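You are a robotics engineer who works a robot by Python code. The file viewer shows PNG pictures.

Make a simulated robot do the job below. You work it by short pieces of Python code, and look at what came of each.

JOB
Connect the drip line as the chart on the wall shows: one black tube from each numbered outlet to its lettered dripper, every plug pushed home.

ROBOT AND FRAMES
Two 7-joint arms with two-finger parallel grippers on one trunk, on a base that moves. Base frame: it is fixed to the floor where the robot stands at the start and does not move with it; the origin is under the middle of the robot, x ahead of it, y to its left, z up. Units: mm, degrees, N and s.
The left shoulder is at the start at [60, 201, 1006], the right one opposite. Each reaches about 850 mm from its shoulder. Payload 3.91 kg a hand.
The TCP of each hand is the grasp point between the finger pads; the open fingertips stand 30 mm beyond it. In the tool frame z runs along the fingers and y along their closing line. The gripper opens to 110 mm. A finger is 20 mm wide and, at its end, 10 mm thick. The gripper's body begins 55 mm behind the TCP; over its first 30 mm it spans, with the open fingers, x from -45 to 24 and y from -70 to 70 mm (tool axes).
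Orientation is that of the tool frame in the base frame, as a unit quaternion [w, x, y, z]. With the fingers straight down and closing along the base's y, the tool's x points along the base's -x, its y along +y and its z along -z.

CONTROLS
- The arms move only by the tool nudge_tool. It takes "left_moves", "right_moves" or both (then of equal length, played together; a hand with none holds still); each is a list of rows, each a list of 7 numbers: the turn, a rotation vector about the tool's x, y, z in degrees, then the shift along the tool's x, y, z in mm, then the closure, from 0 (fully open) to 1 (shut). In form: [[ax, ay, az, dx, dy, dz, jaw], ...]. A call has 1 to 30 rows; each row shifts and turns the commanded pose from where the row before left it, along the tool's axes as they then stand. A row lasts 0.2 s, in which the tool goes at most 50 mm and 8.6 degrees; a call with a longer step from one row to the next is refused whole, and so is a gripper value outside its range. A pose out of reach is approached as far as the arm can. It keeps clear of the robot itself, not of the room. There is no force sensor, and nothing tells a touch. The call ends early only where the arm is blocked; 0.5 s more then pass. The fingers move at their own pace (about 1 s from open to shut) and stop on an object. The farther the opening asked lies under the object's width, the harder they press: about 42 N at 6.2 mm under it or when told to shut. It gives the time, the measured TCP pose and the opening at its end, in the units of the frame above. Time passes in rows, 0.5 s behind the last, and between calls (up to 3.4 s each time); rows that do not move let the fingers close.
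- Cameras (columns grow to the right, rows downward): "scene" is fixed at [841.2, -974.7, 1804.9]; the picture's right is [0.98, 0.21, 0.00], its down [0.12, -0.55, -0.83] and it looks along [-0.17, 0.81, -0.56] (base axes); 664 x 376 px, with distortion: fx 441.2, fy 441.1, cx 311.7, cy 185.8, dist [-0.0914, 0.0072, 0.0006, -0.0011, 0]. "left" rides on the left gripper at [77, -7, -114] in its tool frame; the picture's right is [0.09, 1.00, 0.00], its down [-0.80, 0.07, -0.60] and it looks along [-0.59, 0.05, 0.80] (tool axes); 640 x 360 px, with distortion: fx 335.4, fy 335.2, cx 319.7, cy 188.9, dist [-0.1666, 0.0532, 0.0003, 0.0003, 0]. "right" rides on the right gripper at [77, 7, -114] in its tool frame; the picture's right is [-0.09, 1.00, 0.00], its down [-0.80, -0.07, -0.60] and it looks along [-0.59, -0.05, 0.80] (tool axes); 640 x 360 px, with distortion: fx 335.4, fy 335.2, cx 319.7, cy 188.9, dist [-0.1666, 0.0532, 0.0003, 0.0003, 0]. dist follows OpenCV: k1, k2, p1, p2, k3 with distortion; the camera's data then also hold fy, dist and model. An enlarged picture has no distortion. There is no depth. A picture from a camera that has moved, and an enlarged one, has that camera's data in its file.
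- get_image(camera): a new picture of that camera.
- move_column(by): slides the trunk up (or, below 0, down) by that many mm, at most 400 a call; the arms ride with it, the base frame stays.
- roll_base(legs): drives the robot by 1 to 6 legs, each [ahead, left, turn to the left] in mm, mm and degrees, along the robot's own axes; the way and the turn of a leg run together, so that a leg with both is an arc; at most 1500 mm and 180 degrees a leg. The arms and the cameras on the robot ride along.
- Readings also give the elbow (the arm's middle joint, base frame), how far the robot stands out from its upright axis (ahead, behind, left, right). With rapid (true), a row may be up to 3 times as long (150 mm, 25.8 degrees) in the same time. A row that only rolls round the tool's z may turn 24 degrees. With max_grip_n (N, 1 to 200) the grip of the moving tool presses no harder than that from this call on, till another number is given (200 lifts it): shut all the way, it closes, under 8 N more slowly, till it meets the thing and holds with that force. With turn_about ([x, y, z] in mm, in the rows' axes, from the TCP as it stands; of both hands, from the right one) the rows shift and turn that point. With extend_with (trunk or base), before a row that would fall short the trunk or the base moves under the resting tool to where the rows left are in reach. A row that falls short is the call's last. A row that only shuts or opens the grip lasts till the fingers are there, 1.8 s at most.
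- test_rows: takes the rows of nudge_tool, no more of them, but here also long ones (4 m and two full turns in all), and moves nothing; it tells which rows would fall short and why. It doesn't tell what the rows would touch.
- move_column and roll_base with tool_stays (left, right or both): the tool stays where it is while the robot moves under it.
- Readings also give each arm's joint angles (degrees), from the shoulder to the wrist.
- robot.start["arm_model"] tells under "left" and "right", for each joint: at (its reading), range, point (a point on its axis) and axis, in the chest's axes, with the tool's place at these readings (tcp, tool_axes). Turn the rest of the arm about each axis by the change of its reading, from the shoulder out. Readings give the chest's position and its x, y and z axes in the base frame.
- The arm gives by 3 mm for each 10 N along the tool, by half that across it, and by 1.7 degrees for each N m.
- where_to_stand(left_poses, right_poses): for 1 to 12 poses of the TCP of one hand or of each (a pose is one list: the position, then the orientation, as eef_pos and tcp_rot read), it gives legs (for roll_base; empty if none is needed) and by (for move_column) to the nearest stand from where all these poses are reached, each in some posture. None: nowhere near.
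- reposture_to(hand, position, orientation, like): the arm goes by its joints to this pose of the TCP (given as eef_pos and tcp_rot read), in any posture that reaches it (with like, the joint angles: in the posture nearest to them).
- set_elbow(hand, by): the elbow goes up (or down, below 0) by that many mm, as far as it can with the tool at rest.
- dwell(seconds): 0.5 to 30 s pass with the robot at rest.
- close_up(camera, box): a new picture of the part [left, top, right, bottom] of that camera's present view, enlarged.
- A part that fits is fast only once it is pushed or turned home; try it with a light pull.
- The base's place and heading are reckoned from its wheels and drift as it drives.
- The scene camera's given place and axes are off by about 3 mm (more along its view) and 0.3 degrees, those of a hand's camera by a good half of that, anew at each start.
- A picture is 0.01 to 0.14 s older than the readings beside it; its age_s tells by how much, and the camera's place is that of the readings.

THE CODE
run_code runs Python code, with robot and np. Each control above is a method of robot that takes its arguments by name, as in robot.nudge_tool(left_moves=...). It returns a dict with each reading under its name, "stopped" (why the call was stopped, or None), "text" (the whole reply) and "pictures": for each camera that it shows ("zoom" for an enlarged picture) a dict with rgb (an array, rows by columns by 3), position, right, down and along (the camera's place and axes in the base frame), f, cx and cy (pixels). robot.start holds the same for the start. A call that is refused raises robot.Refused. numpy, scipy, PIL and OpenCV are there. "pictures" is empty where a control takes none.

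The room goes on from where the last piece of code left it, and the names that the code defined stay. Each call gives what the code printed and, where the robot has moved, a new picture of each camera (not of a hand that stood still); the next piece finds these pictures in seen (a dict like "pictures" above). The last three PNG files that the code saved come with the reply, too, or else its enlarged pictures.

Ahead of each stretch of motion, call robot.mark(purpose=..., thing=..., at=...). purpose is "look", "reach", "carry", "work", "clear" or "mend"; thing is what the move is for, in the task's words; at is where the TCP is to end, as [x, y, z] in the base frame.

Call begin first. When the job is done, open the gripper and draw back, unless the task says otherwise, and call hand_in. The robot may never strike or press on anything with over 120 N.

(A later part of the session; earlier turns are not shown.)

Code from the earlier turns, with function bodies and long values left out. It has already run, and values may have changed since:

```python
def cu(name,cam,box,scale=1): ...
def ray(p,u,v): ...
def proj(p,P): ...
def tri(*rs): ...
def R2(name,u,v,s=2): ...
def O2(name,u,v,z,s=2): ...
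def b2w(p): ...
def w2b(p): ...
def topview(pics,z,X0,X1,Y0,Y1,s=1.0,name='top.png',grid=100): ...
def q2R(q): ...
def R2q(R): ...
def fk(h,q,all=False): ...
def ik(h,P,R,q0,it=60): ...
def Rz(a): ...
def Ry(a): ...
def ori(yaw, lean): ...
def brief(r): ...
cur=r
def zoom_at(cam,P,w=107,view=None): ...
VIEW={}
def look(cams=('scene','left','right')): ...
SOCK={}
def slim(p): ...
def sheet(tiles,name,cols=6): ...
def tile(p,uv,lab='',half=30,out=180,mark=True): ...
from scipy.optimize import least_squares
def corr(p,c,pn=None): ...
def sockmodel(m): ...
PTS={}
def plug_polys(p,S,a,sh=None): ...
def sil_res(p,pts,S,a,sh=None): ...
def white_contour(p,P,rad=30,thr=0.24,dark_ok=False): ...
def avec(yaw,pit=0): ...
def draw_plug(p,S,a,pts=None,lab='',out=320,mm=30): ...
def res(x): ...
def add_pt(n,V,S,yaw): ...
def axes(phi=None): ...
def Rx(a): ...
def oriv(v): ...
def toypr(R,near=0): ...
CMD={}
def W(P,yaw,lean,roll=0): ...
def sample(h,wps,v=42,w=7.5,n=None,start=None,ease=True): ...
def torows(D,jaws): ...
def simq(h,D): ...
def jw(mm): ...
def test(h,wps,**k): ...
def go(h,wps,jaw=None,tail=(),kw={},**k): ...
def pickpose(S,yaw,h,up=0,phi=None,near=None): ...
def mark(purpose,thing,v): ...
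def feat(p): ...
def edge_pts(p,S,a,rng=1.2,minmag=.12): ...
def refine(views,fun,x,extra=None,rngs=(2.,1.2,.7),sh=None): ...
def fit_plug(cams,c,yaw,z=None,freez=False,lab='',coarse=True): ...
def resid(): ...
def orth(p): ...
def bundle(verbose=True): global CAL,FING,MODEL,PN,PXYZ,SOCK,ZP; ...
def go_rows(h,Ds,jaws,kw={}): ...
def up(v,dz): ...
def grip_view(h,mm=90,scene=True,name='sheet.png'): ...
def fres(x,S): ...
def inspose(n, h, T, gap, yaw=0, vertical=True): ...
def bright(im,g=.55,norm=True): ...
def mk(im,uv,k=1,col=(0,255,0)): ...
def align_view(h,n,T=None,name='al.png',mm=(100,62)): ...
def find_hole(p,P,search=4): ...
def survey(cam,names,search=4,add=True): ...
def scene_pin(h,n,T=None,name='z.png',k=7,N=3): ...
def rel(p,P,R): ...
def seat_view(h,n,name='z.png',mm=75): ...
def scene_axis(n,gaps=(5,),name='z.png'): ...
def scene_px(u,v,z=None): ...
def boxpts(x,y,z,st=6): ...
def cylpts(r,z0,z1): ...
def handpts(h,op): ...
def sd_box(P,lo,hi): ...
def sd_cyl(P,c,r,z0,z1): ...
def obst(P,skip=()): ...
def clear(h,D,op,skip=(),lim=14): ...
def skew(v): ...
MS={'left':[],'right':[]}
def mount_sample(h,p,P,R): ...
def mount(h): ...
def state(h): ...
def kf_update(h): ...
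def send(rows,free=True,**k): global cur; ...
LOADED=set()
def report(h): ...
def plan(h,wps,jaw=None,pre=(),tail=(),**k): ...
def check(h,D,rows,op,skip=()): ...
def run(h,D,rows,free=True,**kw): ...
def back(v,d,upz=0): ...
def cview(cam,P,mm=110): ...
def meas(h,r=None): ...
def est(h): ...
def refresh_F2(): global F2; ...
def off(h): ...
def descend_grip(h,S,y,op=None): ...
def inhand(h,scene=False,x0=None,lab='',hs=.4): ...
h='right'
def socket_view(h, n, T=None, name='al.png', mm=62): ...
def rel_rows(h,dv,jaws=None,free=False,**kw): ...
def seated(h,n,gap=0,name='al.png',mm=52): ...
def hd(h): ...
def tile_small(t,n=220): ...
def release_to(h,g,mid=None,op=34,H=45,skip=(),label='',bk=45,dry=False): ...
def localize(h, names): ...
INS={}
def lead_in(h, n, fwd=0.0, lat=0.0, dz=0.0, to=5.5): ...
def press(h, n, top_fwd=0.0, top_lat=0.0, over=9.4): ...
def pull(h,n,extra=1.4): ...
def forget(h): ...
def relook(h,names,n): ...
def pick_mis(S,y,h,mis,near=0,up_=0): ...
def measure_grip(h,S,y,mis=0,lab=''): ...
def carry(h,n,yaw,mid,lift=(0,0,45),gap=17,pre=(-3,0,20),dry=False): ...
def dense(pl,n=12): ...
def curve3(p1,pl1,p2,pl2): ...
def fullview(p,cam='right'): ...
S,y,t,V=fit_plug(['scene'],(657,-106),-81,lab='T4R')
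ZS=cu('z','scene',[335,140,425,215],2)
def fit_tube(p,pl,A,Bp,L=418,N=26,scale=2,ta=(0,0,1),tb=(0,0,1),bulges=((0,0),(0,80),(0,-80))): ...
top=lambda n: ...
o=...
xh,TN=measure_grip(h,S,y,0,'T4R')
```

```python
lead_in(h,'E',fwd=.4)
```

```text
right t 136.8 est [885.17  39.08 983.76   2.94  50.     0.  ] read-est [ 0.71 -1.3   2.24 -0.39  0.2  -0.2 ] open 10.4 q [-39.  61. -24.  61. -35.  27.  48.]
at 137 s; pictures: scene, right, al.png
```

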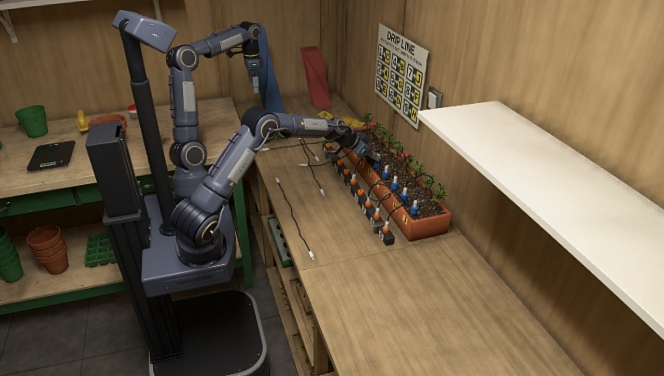

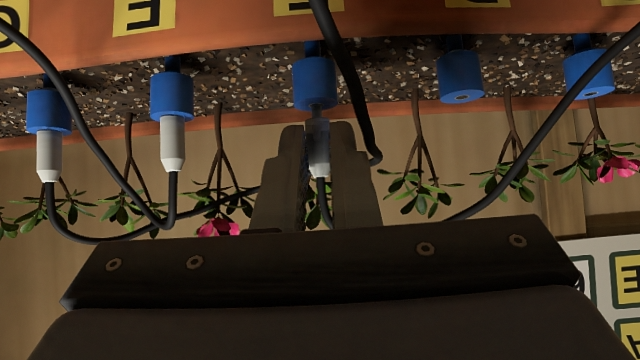

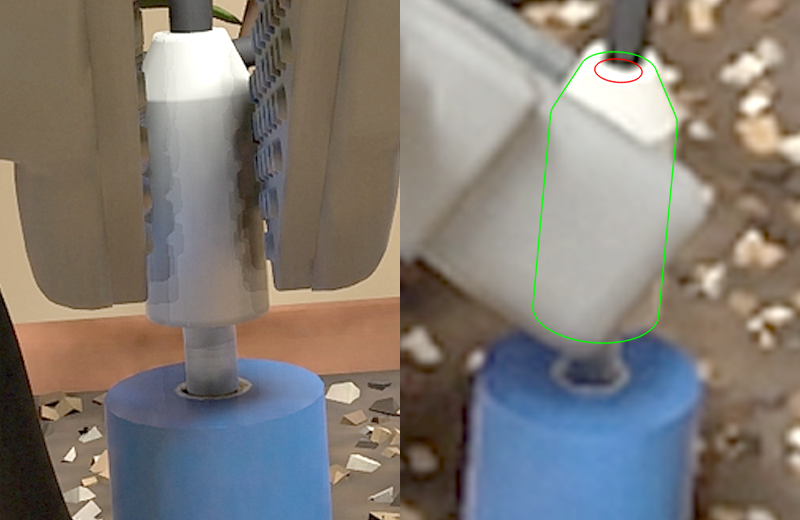

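```python
INS[h]['gap']+=.6
press(h,'E',top_fwd=.6);pull(h,'E')
```

```text
right t 137.8 est [886.9   39.17 968.26   2.94  50.     0.  ] read-est [-1.31 -1.92  9.24 -0.18  0.95  0.02] open 10.5 q [-39.  62. -26.  61. -35.  24.  50.]
right t 138.6 est [883.98  39.02 979.06   2.94  50.     0.  ] read-est [ 1.84 -1.78 -1.16 -0.23  0.12 -0.12] open 10.5 q [-39.  61. -25.  61. -35.  26.  49.]
at 139 s; pictures: scene, right, al.png, pull.png
```

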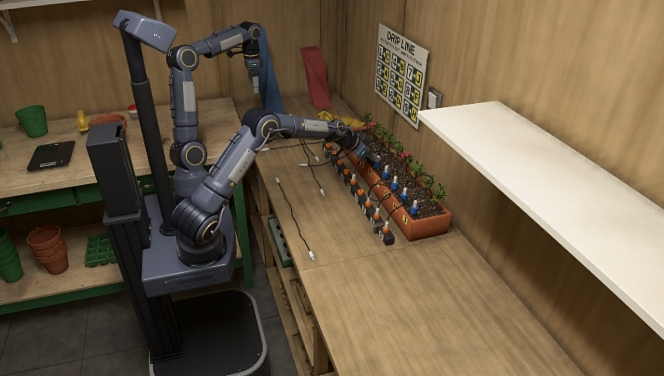

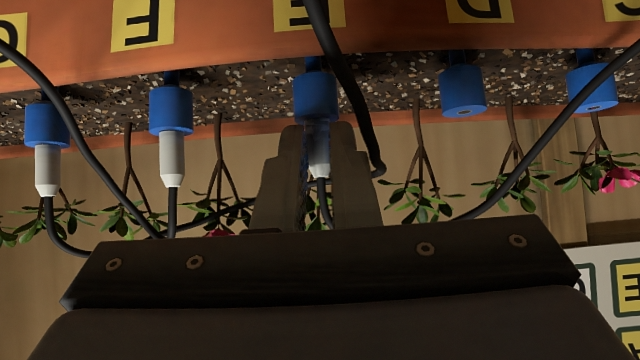

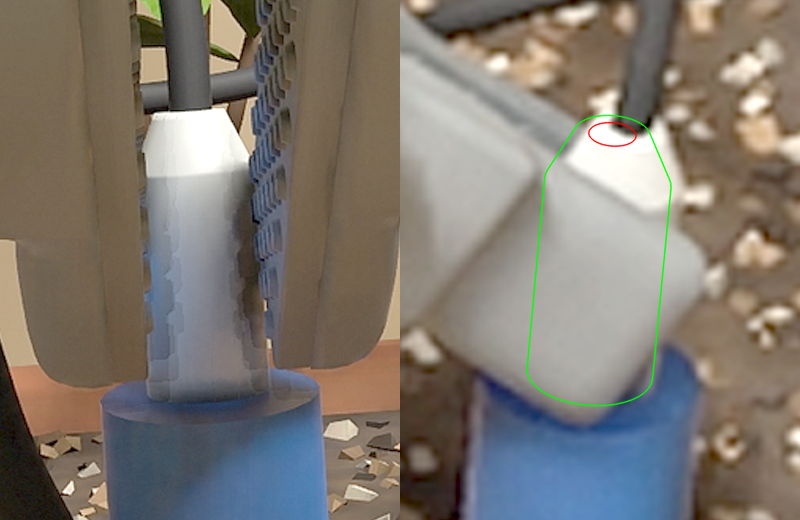

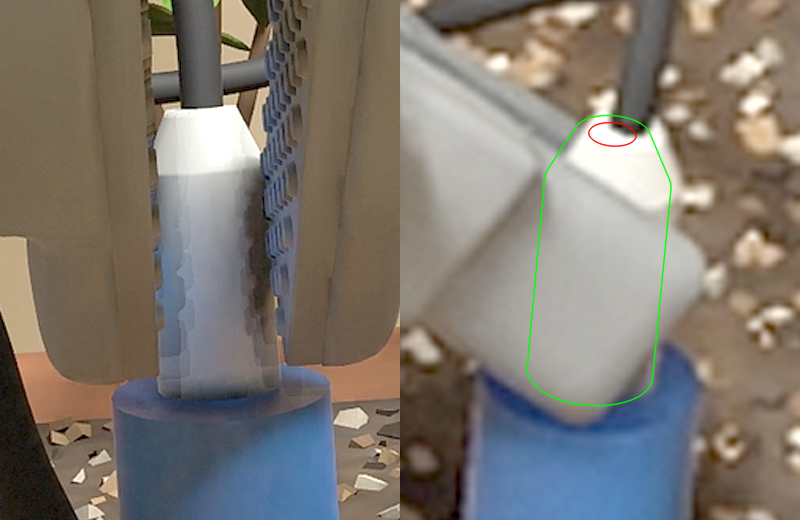

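```python
F_,L_=hd(h)
rel_rows(h,[-1.5*F_+[0,0,-3],.4*F_+[0,0,-4.5],.6*F_+[0,0,-3.3]]);INS[h].update(gap=-9.4,fwd=1.2);seated(h,'E',0)
pull(h,'E')
```

```text
right t 139.6 est [883.48  38.99 968.26   2.94  50.     0.  ] read-est [ 0.53 -2.14  8.94 -0.15  1.08  0.09] open 10.5 q [-40.  62. -26.  62. -35.  24.  51.]
right t 140.6 est [881.98  38.91 979.06   2.94  50.     0.  ] read-est [ 2.12 -2.11 -1.86 -0.36  0.08 -0.06] open 10.5 q [-39.  61. -25.  62. -35.  25.  49.]
at 141 s; pictures: scene, al.png, pull.png
```

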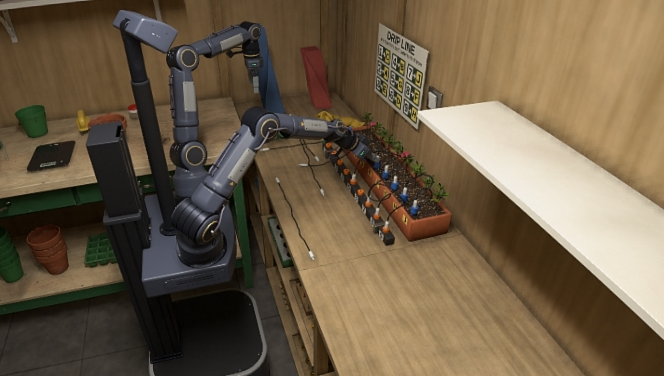

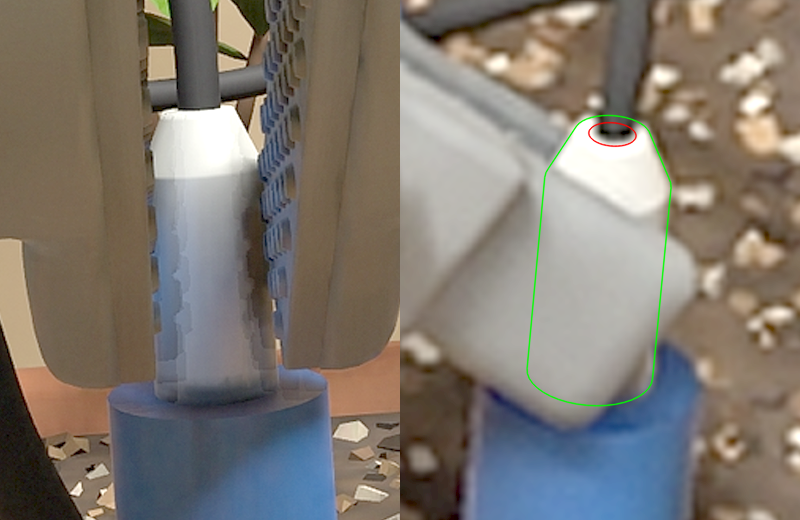

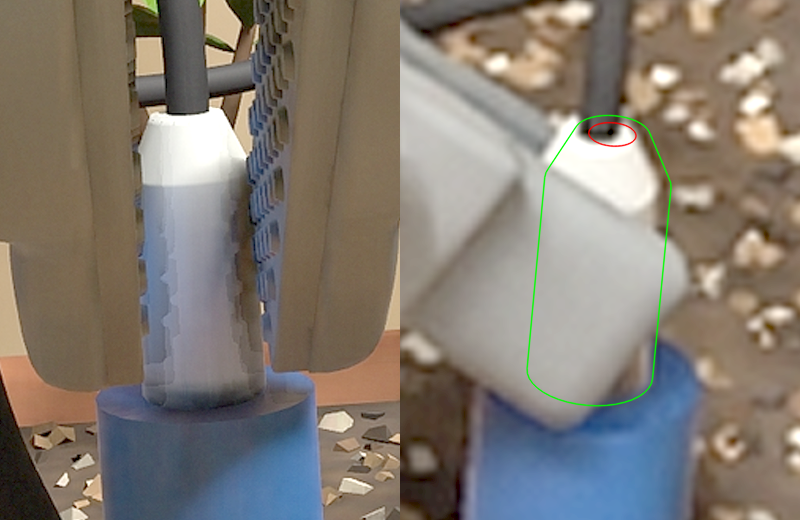

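```python
PG=cview(h,SOCK['D']+[0,0,30],400)[0]
S,y,t,V=fit_plug(['scene'],(560,-275),-89,lab='T5R')
g=pickpose(S,y,h,near=60);print(g)
release_to(h,g,[W([690,-100,1010],45,5)],H=40,skip='E',label='plug of the black tube for outlet 6',bk=55)
ZS=cu('z','scene',[290,120,410,215],2)
```

```text
T5R ['scene'] shoulder [ 559.11 -285.58  847.2 ] yaw -88.9 med 0.09
[ 558.54 -256.69  870.2    91.12  -40.      0.  ]
clear {}
21 rows; every row is in reach | q min [-46.  29. -28.  65. -60.  26. -38.] max [-16.  58.   5. 117. -19.  81.  52.] step 11.0
right t 145.9 est [ 558.52 -256.81  910.45   91.1   -39.98    0.08] read-est [ 0.1  -0.3   0.05 -0.09  0.06  0.19] open 33.5 q [-18.  30.  -2. 117. -60.  72. -35.]
z {'position': array([ 841.2, -974.7, 1804.9]), 'right': array([0.98, 0.21, 0.  ]), 'down': array([ 0.12, -0.55, -0.83]), 'along': array([-0.17,  0.81, -0.56]), 'f': 1736.5, 'cx': 179.7, 'cy': 261.1, 'age_s': 0.032} (377, 664, 3)
at 146 s; pictures: scene, right, z.png
```

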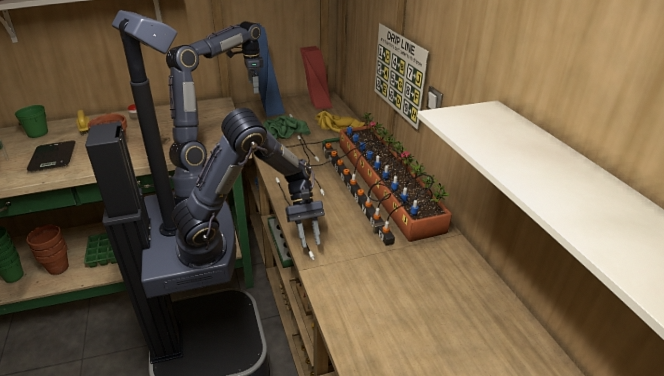

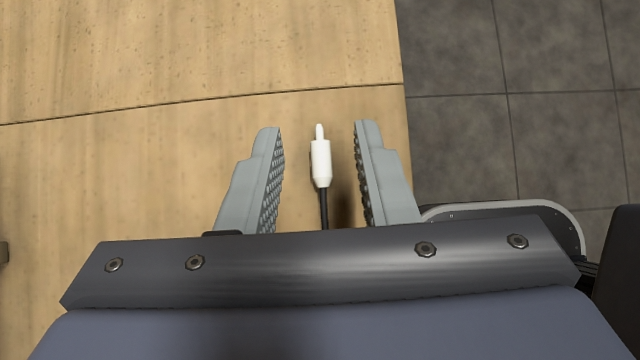

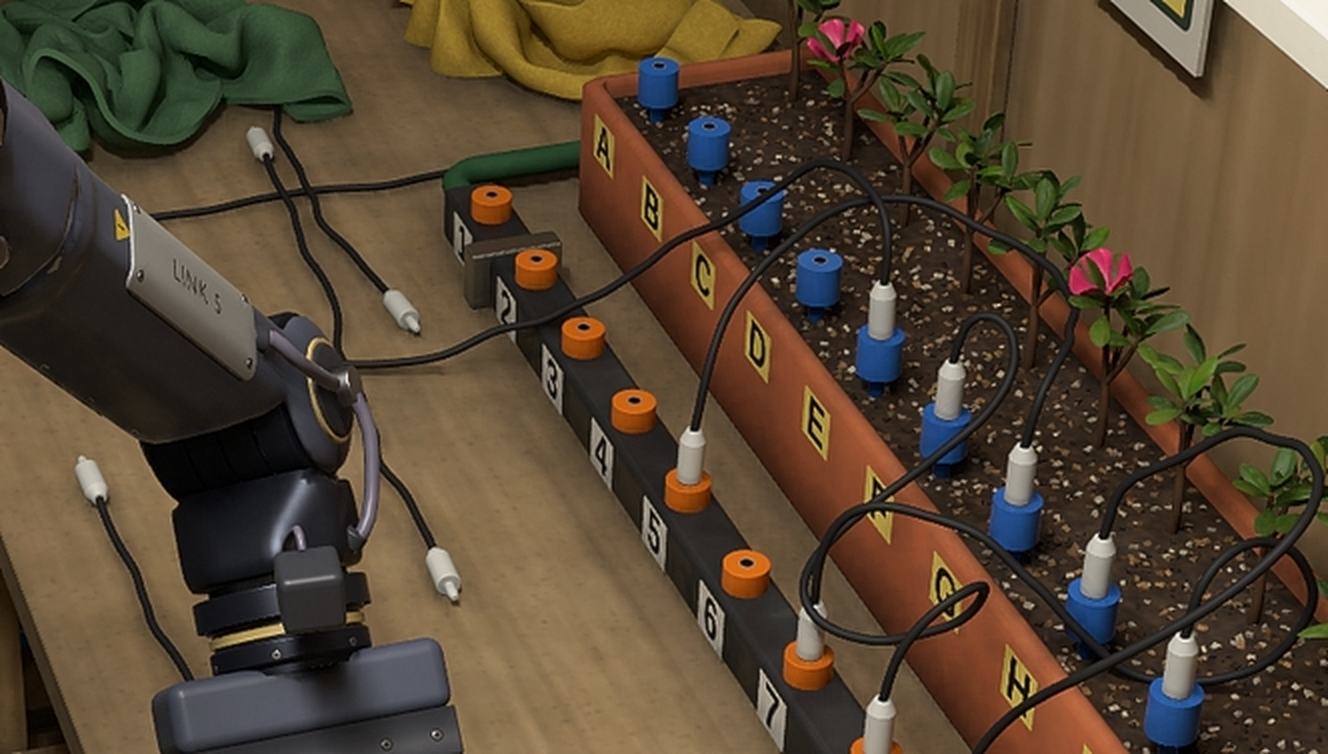

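```python
xh,TN=measure_grip(h,S,y,0,'T5R')
if 27.6<xh[0]<31.5 and 10<cur[h+'_opening']<11.6:
    carry(h,'6',-10,[700,-165,1000],lift=(14,2,50),pre=(-25,-8,35))
    cu('z','scene',[270,130,410,240],1.5)
```

```text
T5R ['right'] shoulder [ 559.12 -283.38  847.2 ] yaw -88.9 med 0.04
right t 148.2 est [ 558.44 -254.3   870.2    91.09  -40.08   -0.05] read-est [-0.29  0.52 -0.1  -0.01 -0.27 -0.17] open 10.3 q [-17.  36.  -3. 118. -64.  68. -28.]
right in hand a,h,y,pitch,yaw [ 28.63 -23.79   0.68   0.32  -0.  ] med 0.05
clear {}
20 rows; every row is in reach | q min [-57.  28. -47.  81. -59.  13. -42.] max [ -9.  60.   2. 115. -18.  79.  81.] step 16.0
right t 152.7 est [791.66 -32.57 931.45  -9.99  50.02  -0.  ] read-est [ 0.87  1.32  1.65 -0.01 -0.02 -0.11] open 10.3 q [-57.  60. -48.  91. -42.  13.  79.]
z {'position': array([ 841.2, -974.7, 1804.9]), 'right': array([0.98, 0.21, 0.  ]), 'down': array([ 0.12, -0.55, -0.83]), 'along': array([-0.17,  0.81, -0.56]), 'f': 1500.0, 'cx': 234.7, 'cy': 191.1, 'age_s': 0.025} (377, 664, 3)
at 153 s; pictures: scene, right, sheet.png, z.png
```

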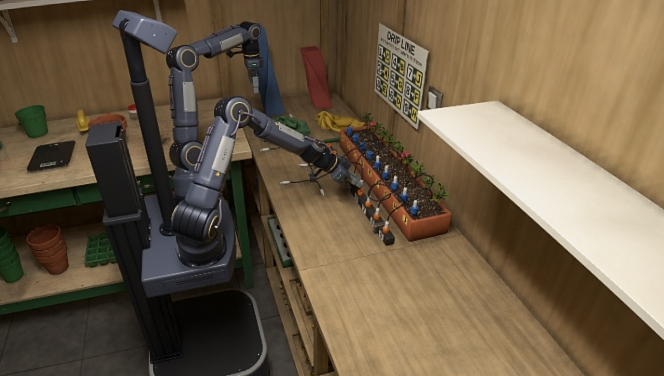

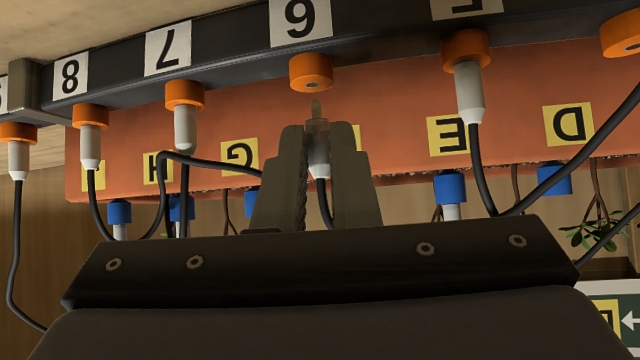

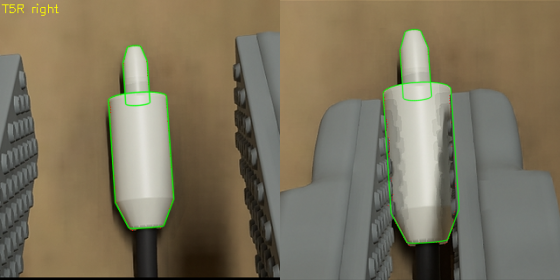

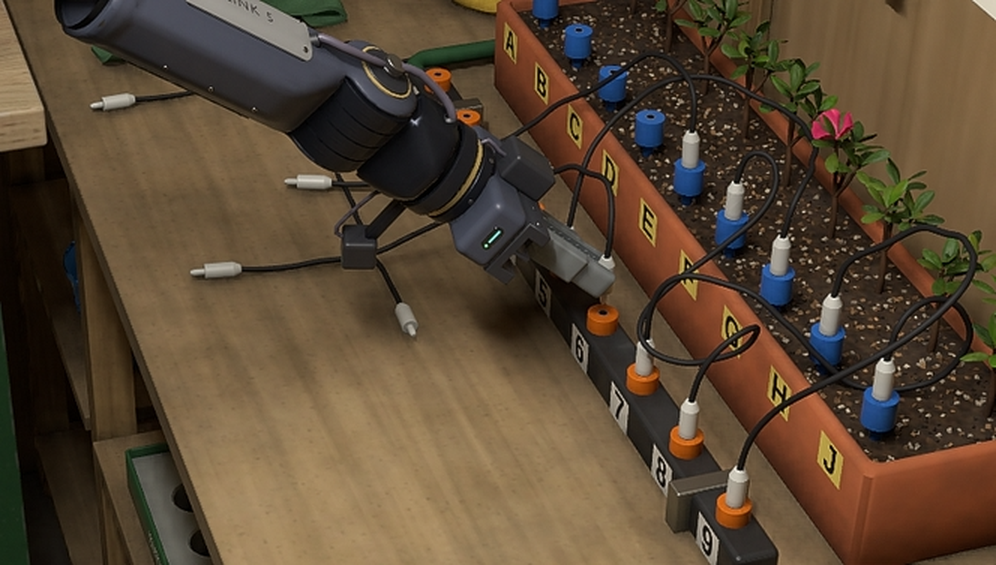

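```python
tl=relook(h,['4','6'],'6')
```

```text
right 6 off mm [-0.6  -1.14] 0.58
pose fix [ 0.11  0.34  0.63  0.03 -0.06  0.03] model [813.9   37.34 884.96   0.02  -0.02   0.75  73.99  95.05   0.49  63.83]
shoulder-socket [ 0.68  0.93 18.72] tip [0.69 0.93 7.72] 11.3 px/mm
at 154 s; pictures: al.png
```

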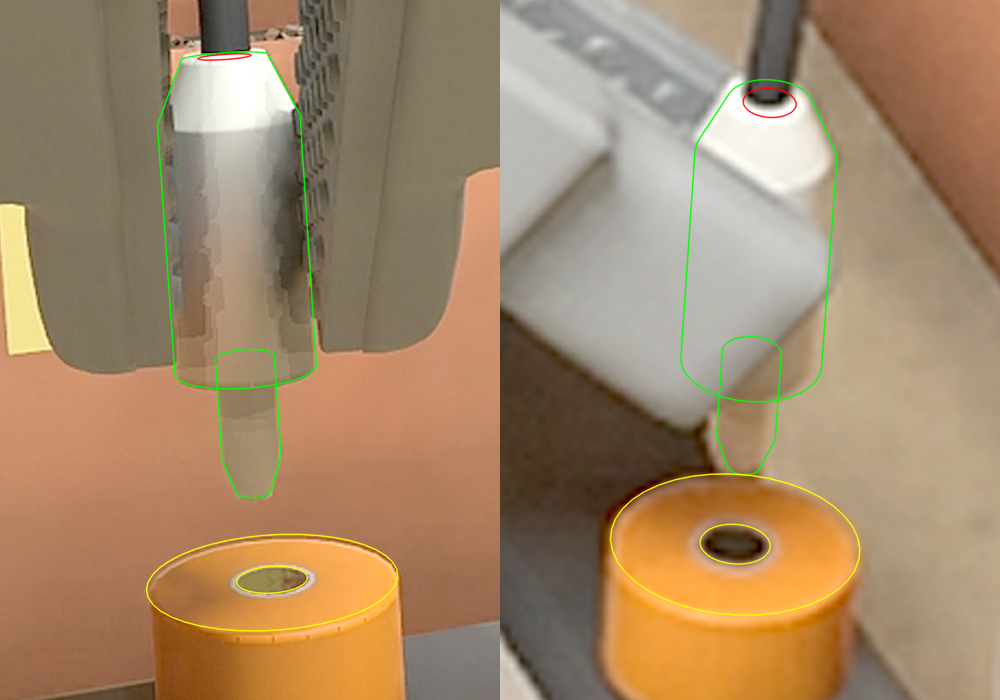

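```python
lead_in(h,'6',fwd=.3,lat=.2,dz=.3)
```

```text
right t 154.9 est [791.34 -33.77 917.93  -9.99  50.02  -0.  ] read-est [-0.1   1.63  2.07  0.24 -0.02 -0.1 ] open 10.3 q [-57.  62. -49.  91. -42.  11.  81.]
at 155 s; pictures: scene, right, al.png
```

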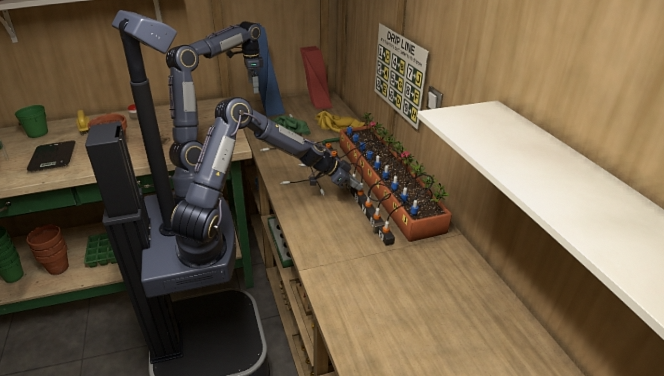

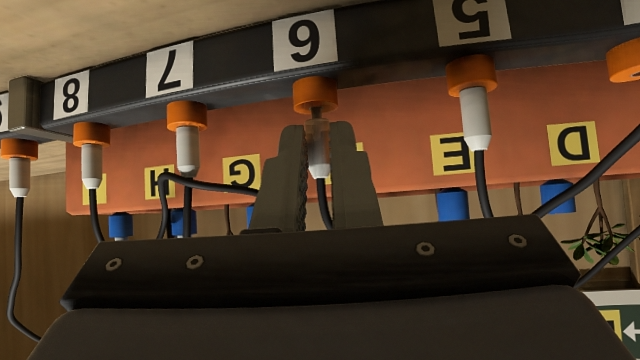

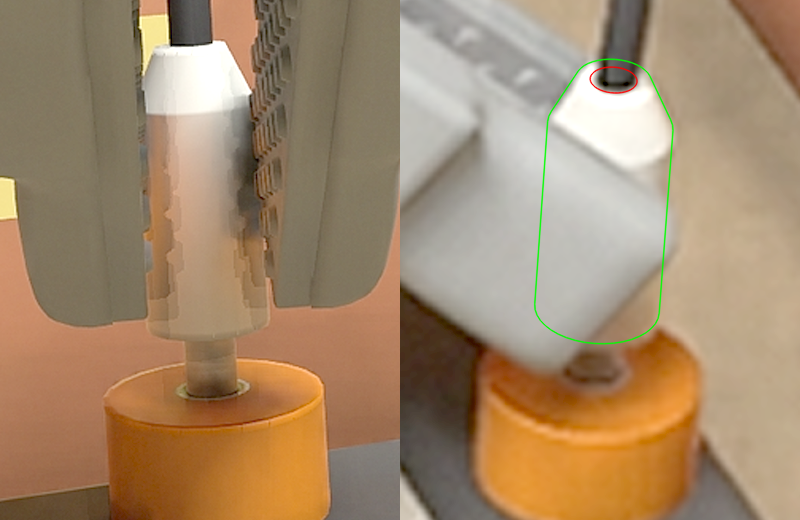

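```python
def press(h,n,top_fwd=0.,top_lat=0.,over=9.4,k=.19):
    F_,L_=hd(h);c=-.7*top_fwd*F_-.8*top_lat*L_;T=INS[h]['gap']+over;f=k*(over-1.7)
    rel_rows(h,[c+.25*f*F_+[0,0,-.27*T],.3*f*F_+[0,0,-.3*T],.28*f*F_+[0,0,-.27*T],.17*f*F_+[0,0,-.16*T]])
    INS[h].update(gap=-over,fwd=k*over);seated(h,n,0)
press(h,'6',top_fwd=.3);pull(h,'6')
```

```text
right t 156.0 est [792.58 -33.99 903.03  -9.99  50.02  -0.  ] read-est [-0.54  1.42 10.47  0.22  1.02  0.24] open 10.3 q [-58.  64. -51.  91. -41.   8.  83.]
right t 156.8 est [790.52 -33.63 913.83  -9.99  50.02  -0.  ] read-est [1.56 0.92 0.07 0.17 0.14 0.28] open 10.3 q [-58.  63. -50.  92. -41.   9.  82.]
at 157 s; pictures: scene, right, al.png, pull.png
```

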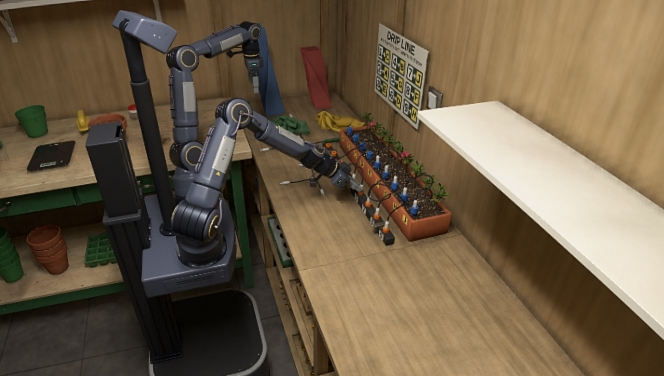

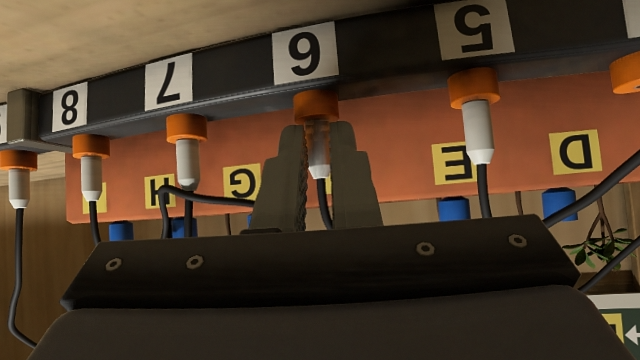

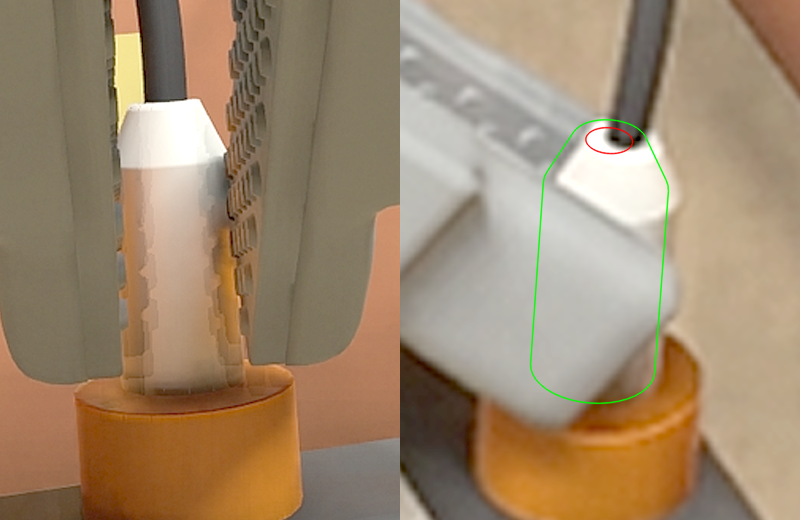

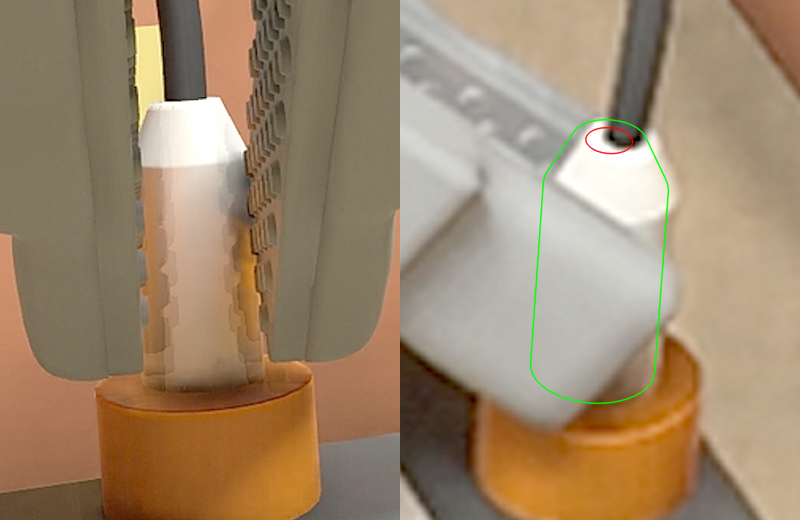

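```python
S,y,t,V=fit_plug(['scene'],scene_px(286,182.5)[:2],175,lab='T5L');sheet(tile_small(t),'sheet.png',1)
PTS['T5Lb']=[];add_pt('T5Lb',V,S,y)
g=pickpose(S,y,'left',near=0);print(g)
s0=state('right');park=W([480,-540,1010],-25,10)
wr=[back(s0,50,8),W([640,-230,1010],-15,28),park]
Dr=sample('right',wr);n=len(Dr)-1
rr=[[0,0,0,0,0,0,jw(26)]]+torows(Dr,[jw(26)]*4+[jw(40)]*(n-4))
wl=[W([565,320,1030],-2,-22),up(g,40)]
Dl=sample('left',wl,n=n-3);rl=[[0,0,0,0,0,0,0.]]*4+torows(Dl,[jw(34)]*(n-3))
ok=check('right',Dr,rr,26,skip='6')&check('left',Dl,rl,34)
q=simq('right',Dr)[-1];C=np.array(cur['chest position']);A=np.array(cur['chest axes']).T
print(proj(VIEW['scene'],fk('right',q[:7],True)[2]@A.T+C).round())
print(robot.test_rows(left_moves=rl,right_moves=rr)['text'])
```

```text
T5L ['scene'] shoulder [564.49 148.19 847.07] yaw 176.2 med 0.11
[593.33 146.26 870.07  -3.83 -40.     0.  ]
clear {}
18 rows; every row is in reach | q min [-66.  -5. -72.  93. -43.  12. -24.] max [-22.  60. -41. 112.  -5.  59.  81.] step 10.0
clear {}
18 rows; every row is in reach | q min [ -4.   7.  -2.  70. -23.  97. -28.] max [ 23.  49.   8.  85. -16.  98.  20.] step 5.0
[[199. 248.]
 [193. 222.]
 [191. 201.]
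 [186. 139.]
 [218. 163.]
 [292. 218.]
 [298. 243.]]
every row is in reach
at 157 s; pictures: scene, sheet.png
```

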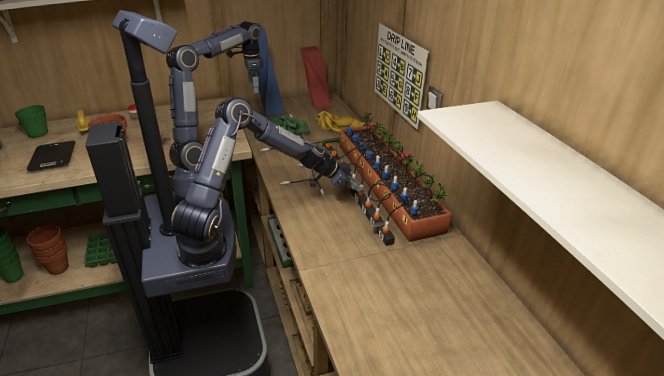

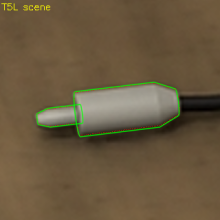

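```python
park=W([530,-560,1000],-20,15)
Dr=sample('right',[back(s0,50,8),W([660,-240,1005],-14,30),park]);n=len(Dr)-1
rr=[[0,0,0,0,0,0,jw(26)]]+torows(Dr,[jw(26)]*4+[jw(40)]*(n-4))
Dl=sample('left',wl,n=n-3);rl=[[0,0,0,0,0,0,0.]]*4+torows(Dl,[jw(34)]*(n-3))
tr=robot.test_rows(left_moves=rl,right_moves=rr)['text'];print(tr)
if 'every row' in tr:
    LOADED.clear();CMD['left']=Dl[-1];CMD['right']=Dr[-1]
    mark('reach','other plug of the black tube for dripper D',g)
    send({'left':rl,'right':rr});report('left');report('right')
```

```text
every row is in reach
left t 162.0 est [593.42 146.26 909.88  -3.83 -39.99   0.01] read-est [ 0.48 -0.14 -1.18 -0.    0.13  0.08] open 33.9 q [ -5.  49.   7.  78. -15.  98.  19.]
right t 162.0 est [ 530.64 -559.55 1000.9   -19.99   14.93   -0.04] read-est [ 0.84  0.97  0.8  -0.06 -0.17  0.11] open 40.5 q [  1.  11. -51.  89.   5.  56. -34.]
at 162 s; pictures: scene, right, left
```

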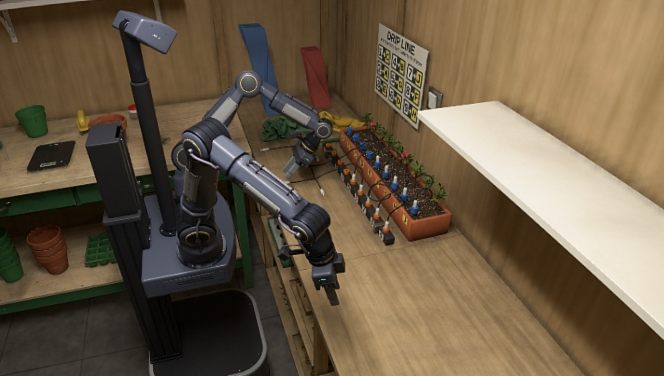

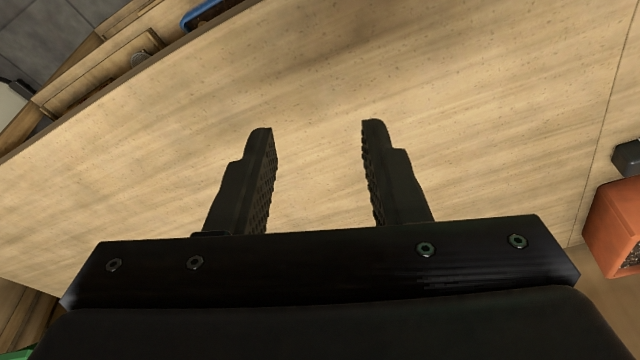

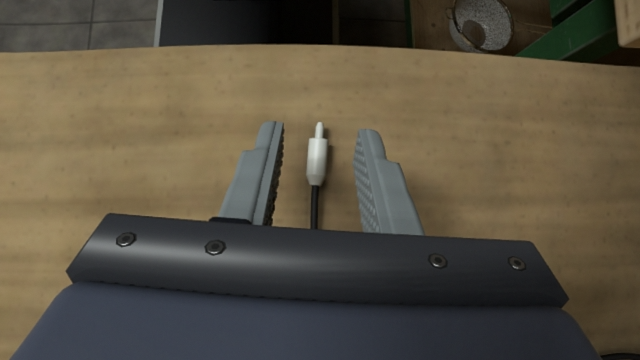

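```python
h='left';look();refresh_F2();print(mount('left')[0],len(MS['left']))
c=S[:2]-10*w2b(avec(y))[:2]
S1,y1,t1,V1=fit_plug(['left'],c,y,lab='T5L',coarse=False,freez=True)
S2,y2,t2,V2=fit_plug(['left','scene'],c,y,lab='T5L',coarse=False,freez=True)
S3,y3,t3,V3=fit_plug(['left'],c,y,lab='T5L',coarse=False)
add_pt('T5Lb',V3,S3,y3);bundle();print(PN[('left',cur['clock'])])
sheet(tile_small(t1+t2,280),'sheet.png',3)
```

```text
[  76.7    -6.48 -115.12] 64
T5L ['left'] shoulder [565.14 149.68 847.84] yaw 176.0 med 0.05
T5L ['left', 'scene'] shoulder [564.93 149.75 845.97] yaw 176.0 med 0.07
T5L ['left'] shoulder [565.02 149.71 847.07] yaw 176.0 med 0.05
rms 0.74 model [813.58  36.99 884.67   0.01  -0.01   0.78  73.97  95.05   0.28  63.73] sd [0.28 0.22 0.31 0.04 0.08 0.03 0.05 0.17 0.23 0.22]
{'scene': array([ 7.23,  1.47,  2.46, -0.05, -0.57, -0.06]), 'left': array([-0.4 , -0.98, -1.5 ,  0.2 ,  0.08, -0.14]), 'right': array([-0.24, -0.89,  1.59,  0.04,  0.06, -0.01])}
sd [0.37 0.49 0.46 0.14 0.1  0.09 0.21 0.35 0.26 0.09 0.06 0.05]
finger,ZP [  9.62  29.5  847.04] [0.09 0.41 0.39]
[ 0.16 -0.35 -0.02 -0.05 -0.02  0.01]
at 162 s; pictures: sheet.png
```

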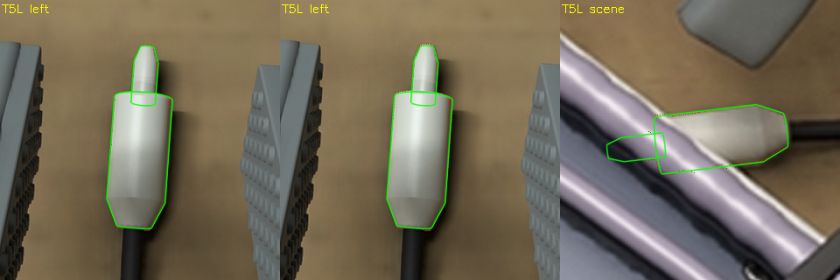

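```python
xh,TN=measure_grip(h,S,y,0,'T5L')
if 27.6<xh[0]<31.5 and 10<cur[h+'_opening']<11.6:
    carry(h,'D',-12,[685,140,995],lift=(3,0,50),pre=(-50,10,10))
    cu('z','scene',[290,120,410,215],1.5)
```

```text
T5L ['left'] shoulder [564.29 148.76 847.04] yaw 176.0 med 0.05
left t 163.7 est [593.15 147.29 870.4   -3.96 -40.     0.02] read-est [-0.07  0.07  2.    0.07 -0.04  0.22] open 10.4 q [ -4.  52.   6.  80. -16.  93.  19.]
left in hand a,h,y,pitch,yaw [ 27.53 -24.35  -0.13  -0.11   0.18] med 0.04
at 164 s; pictures: scene, left, sheet.png
```

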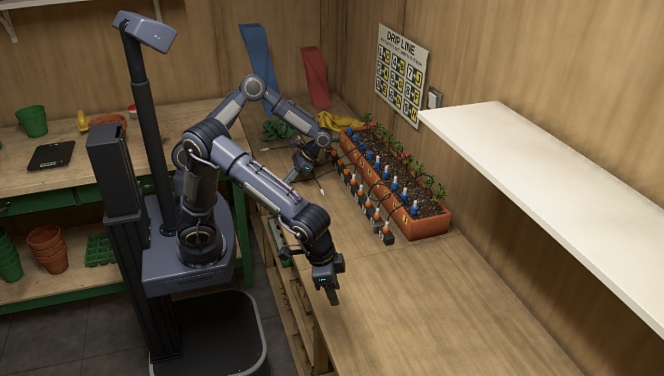

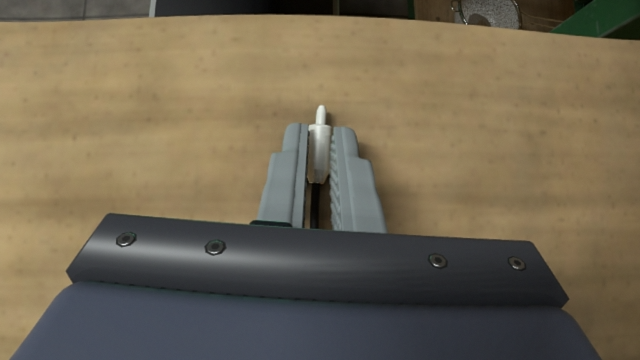

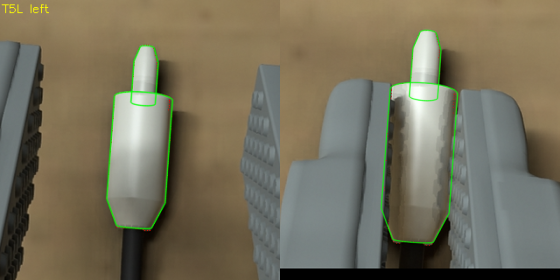

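```python
F_,L_=hd(h);mark('mend','other plug of the black tube for dripper D',state(h))
rel_rows(h,[[0,0,0],1.7*F_+[0,0,-.2],[0,0,0]],[jw(17),jw(17),1.],free=True)
xh,TH,t=inhand(h);TN=(TH[0],axes()[0]);sheet(tile_small(t,280),'sheet.png',1)
if 28<xh[0]<31.5 and 10<cur[h+'_opening']<11.6:
    carry(h,'D',-12,[685,140,995],lift=(3,0,50),pre=(-50,10,10))
    cu('z','scene',[290,120,410,215],1.5)
```

```text
left t 165.1 est [594.62 147.1  870.34  -3.94 -40.04   0.06] read-est [-1.29 -0.55  0.96  0.16 -0.24  0.28] open 10.4 q [ -4.  52.   6.  79. -16.  93.  19.]
left in hand a,h,y,pitch,yaw [ 28.54 -24.    -0.3   -0.11  -0.45] med 0.05
clear {}
15 rows; every row is in reach | q min [ -9.  28.   3.  74. -44.  19.  18.] max [ -4.  49.   9.  90. -16.  94.  25.] step 9.0
left t 168.5 est [883.78 118.16 993.55 -11.99  49.97  -0.01] read-est [-1.68  1.09 -1.05 -0.04 -0.11 -0.03] open 10.4 q [ -8.  44.   3.  75. -44.  18.  25.]
z {'position': array([ 841.2, -974.7, 1804.9]), 'right': array([0.98, 0.21, 0.  ]), 'down': array([ 0.12, -0.55, -0.83]), 'along': array([-0.17,  0.81, -0.56]), 'f': 1736.5, 'cx': 179.7, 'cy': 261.1, 'age_s': 0.024} (377, 664, 3)
at 169 s; pictures: scene, left, sheet.png, z.png
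```

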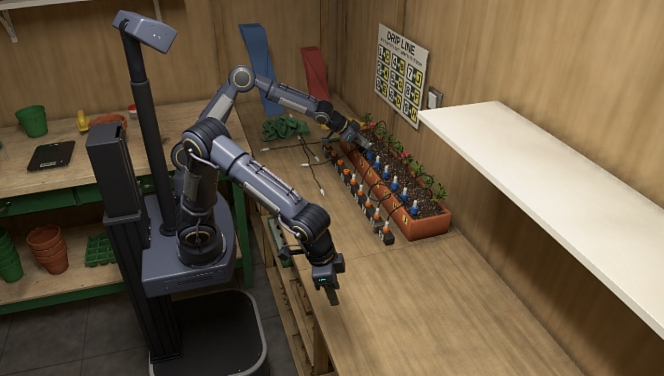

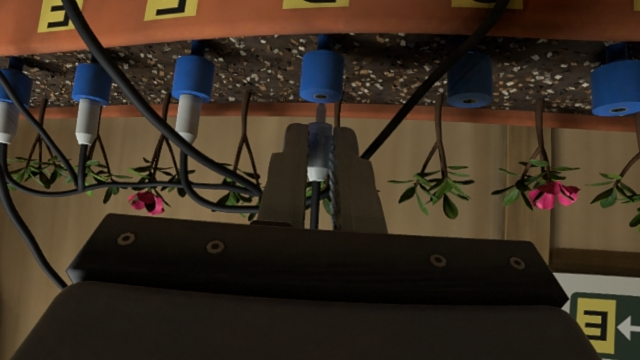

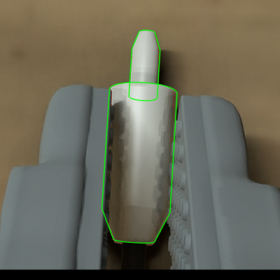

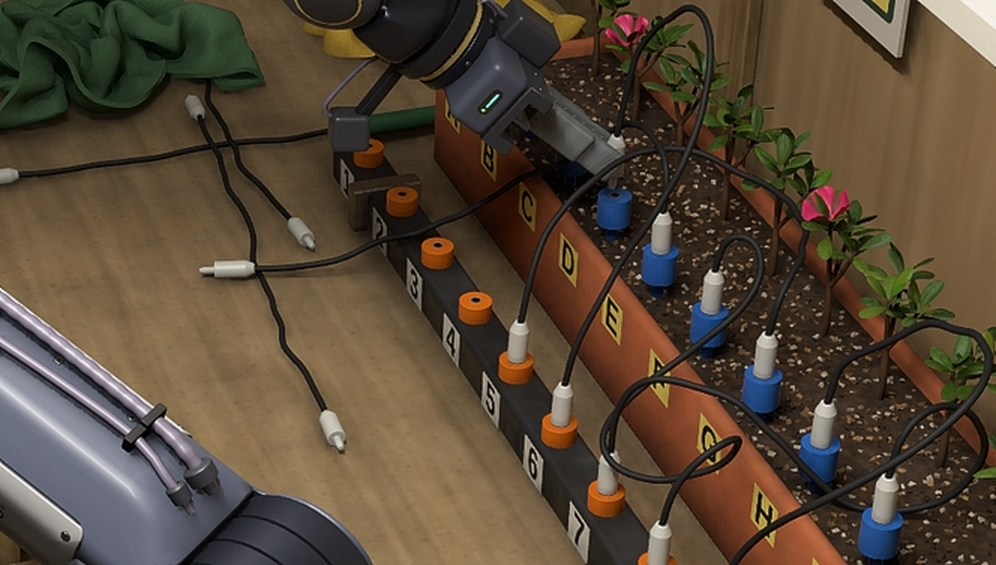

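```python
tl=relook(h,['B','C','D'],'D');sheet(tl,'sheet.png');print(CAL['left'])
```

```text
left B off mm [-4.27  2.55] 1.37
left C off mm [-1.87  1.88] 0.78
left D off mm [-0.57  1.62] 0.71
pose fix [-1.06 -0.06 -0.57 -0.04  0.07  0.05] model [813.81  36.92 884.87   0.03  -0.01   0.75  73.95  95.04   0.28  63.75]
shoulder-socket [-1.67  1.11 15.53] tip [-1.69  1.11  4.53] 11.3 px/mm
[-0.56 -0.87 -2.1   0.2   0.14 -0.17]
at 169 s; pictures: al.png, sheet.png
```

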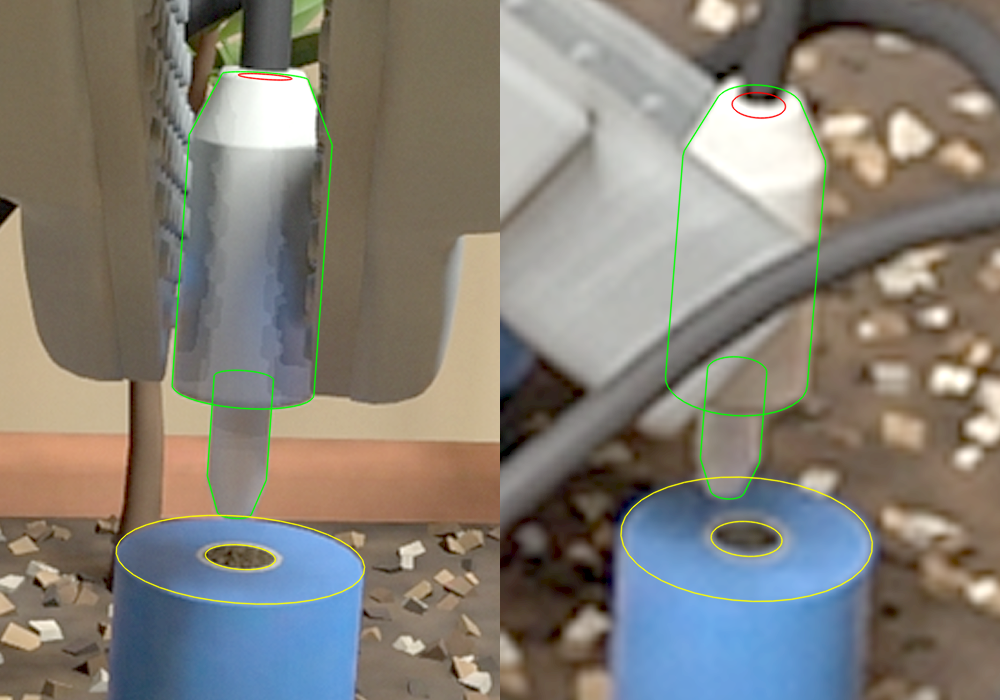

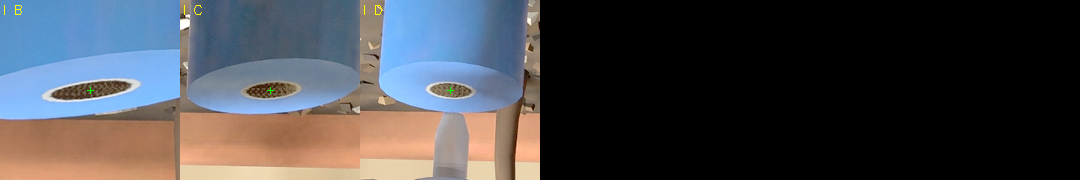

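```python
lead_in(h,'D',fwd=.3,dz=.4)
```

```text
left t 169.6 est [885.84 116.96 983.12 -11.99  49.97  -0.01] read-est [-0.23  1.41  3.08  0.    0.01  0.05] open 10.8 q [ -8.  45.   2.  75. -44.  17.  26.]
at 170 s; pictures: scene, left, al.png
```

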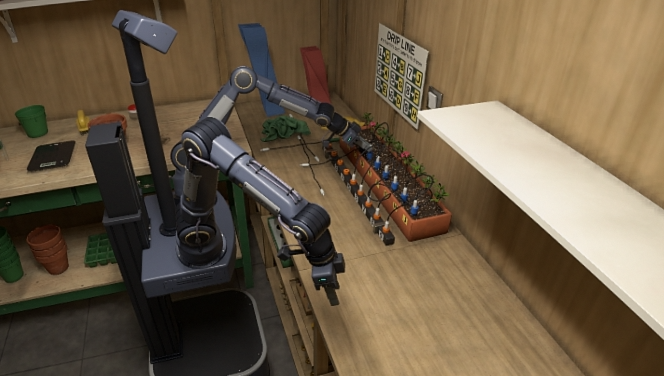

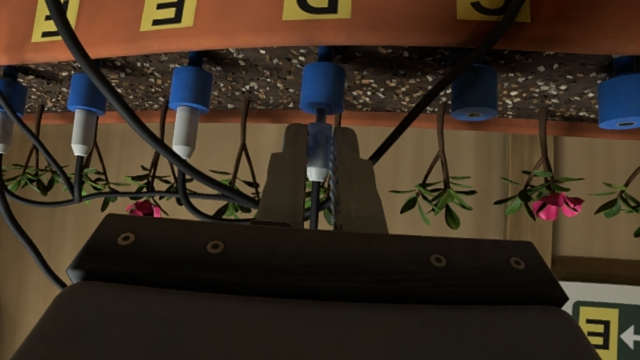

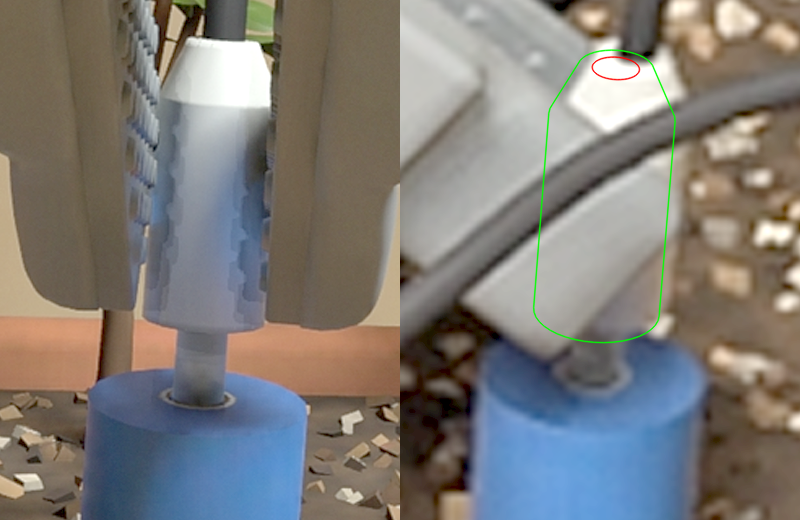

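```python
INS[h]['gap']+=.7
press(h,'D',top_fwd=2.3)
```

```text
left t 170.6 est [885.69 116.99 967.52 -11.99  49.97  -0.01] read-est [-0.94  1.5   8.18  0.25  0.91  0.19] open 10.8 q [-10.  45.  -1.  76. -45.  15.  27.]
at 171 s; pictures: scene, left, al.png
```

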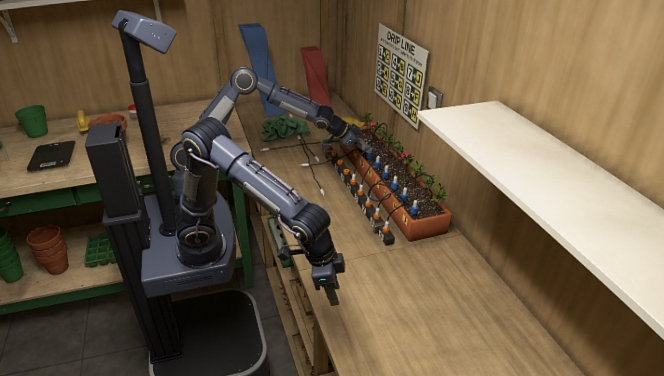

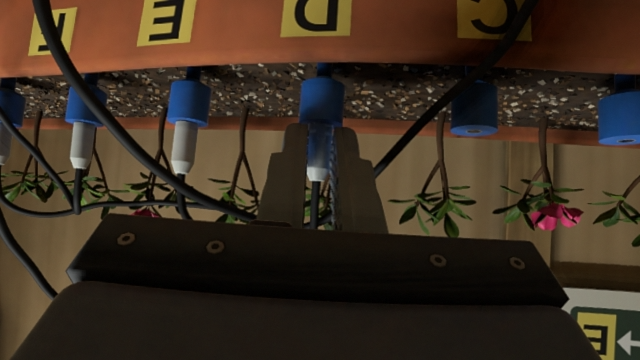

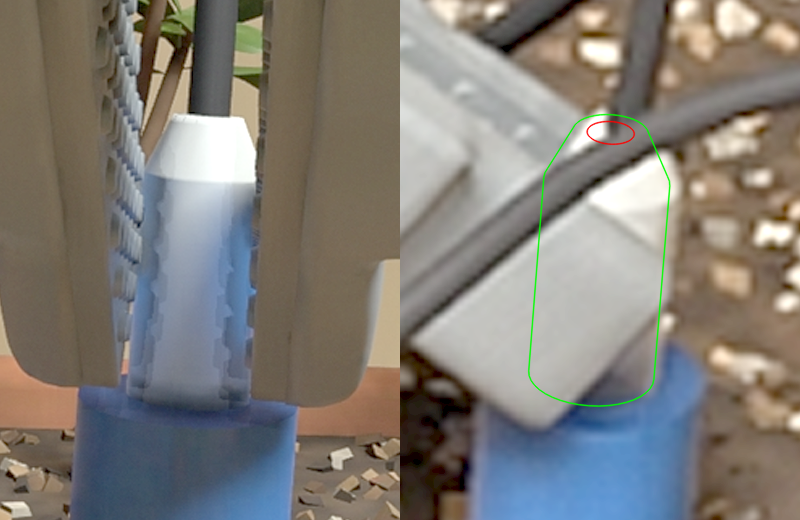

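```python
INS[h]['fwd']+=.6
pull(h,'D')
S,y,t,V=fit_plug(['scene'],scene_px(305,165)[:2],178,lab='T4L');sheet(tile_small(t,300),'sheet.png',1)
g=pickpose(S,y,h,near=0);print(g)
release_to(h,g,[W([740,180,1005],-6,8)],H=40,skip='D',bk=55,dry=True)
```

```text
left t 171.5 est [883.07 117.55 978.32 -11.99  49.97  -0.01] read-est [-0.04  0.06 -0.52  0.1   0.04  0.26] open 10.8 q [ -9.  45.  -0.  76. -45.  16.  27.]
T4L ['scene'] shoulder [672.85 257.21 847.19] yaw 169.2 med 0.1
[701.24 251.79 870.19 -10.82 -40.     0.  ]
clear {}
17 rows; every row is in reach | q min [-10.  30.   1.  43. -44.  17.  -5.] max [  1.  63.   9.  89. -24. 115.  27.] step 9.0
at 172 s; pictures: scene, pull.png, sheet.png
```

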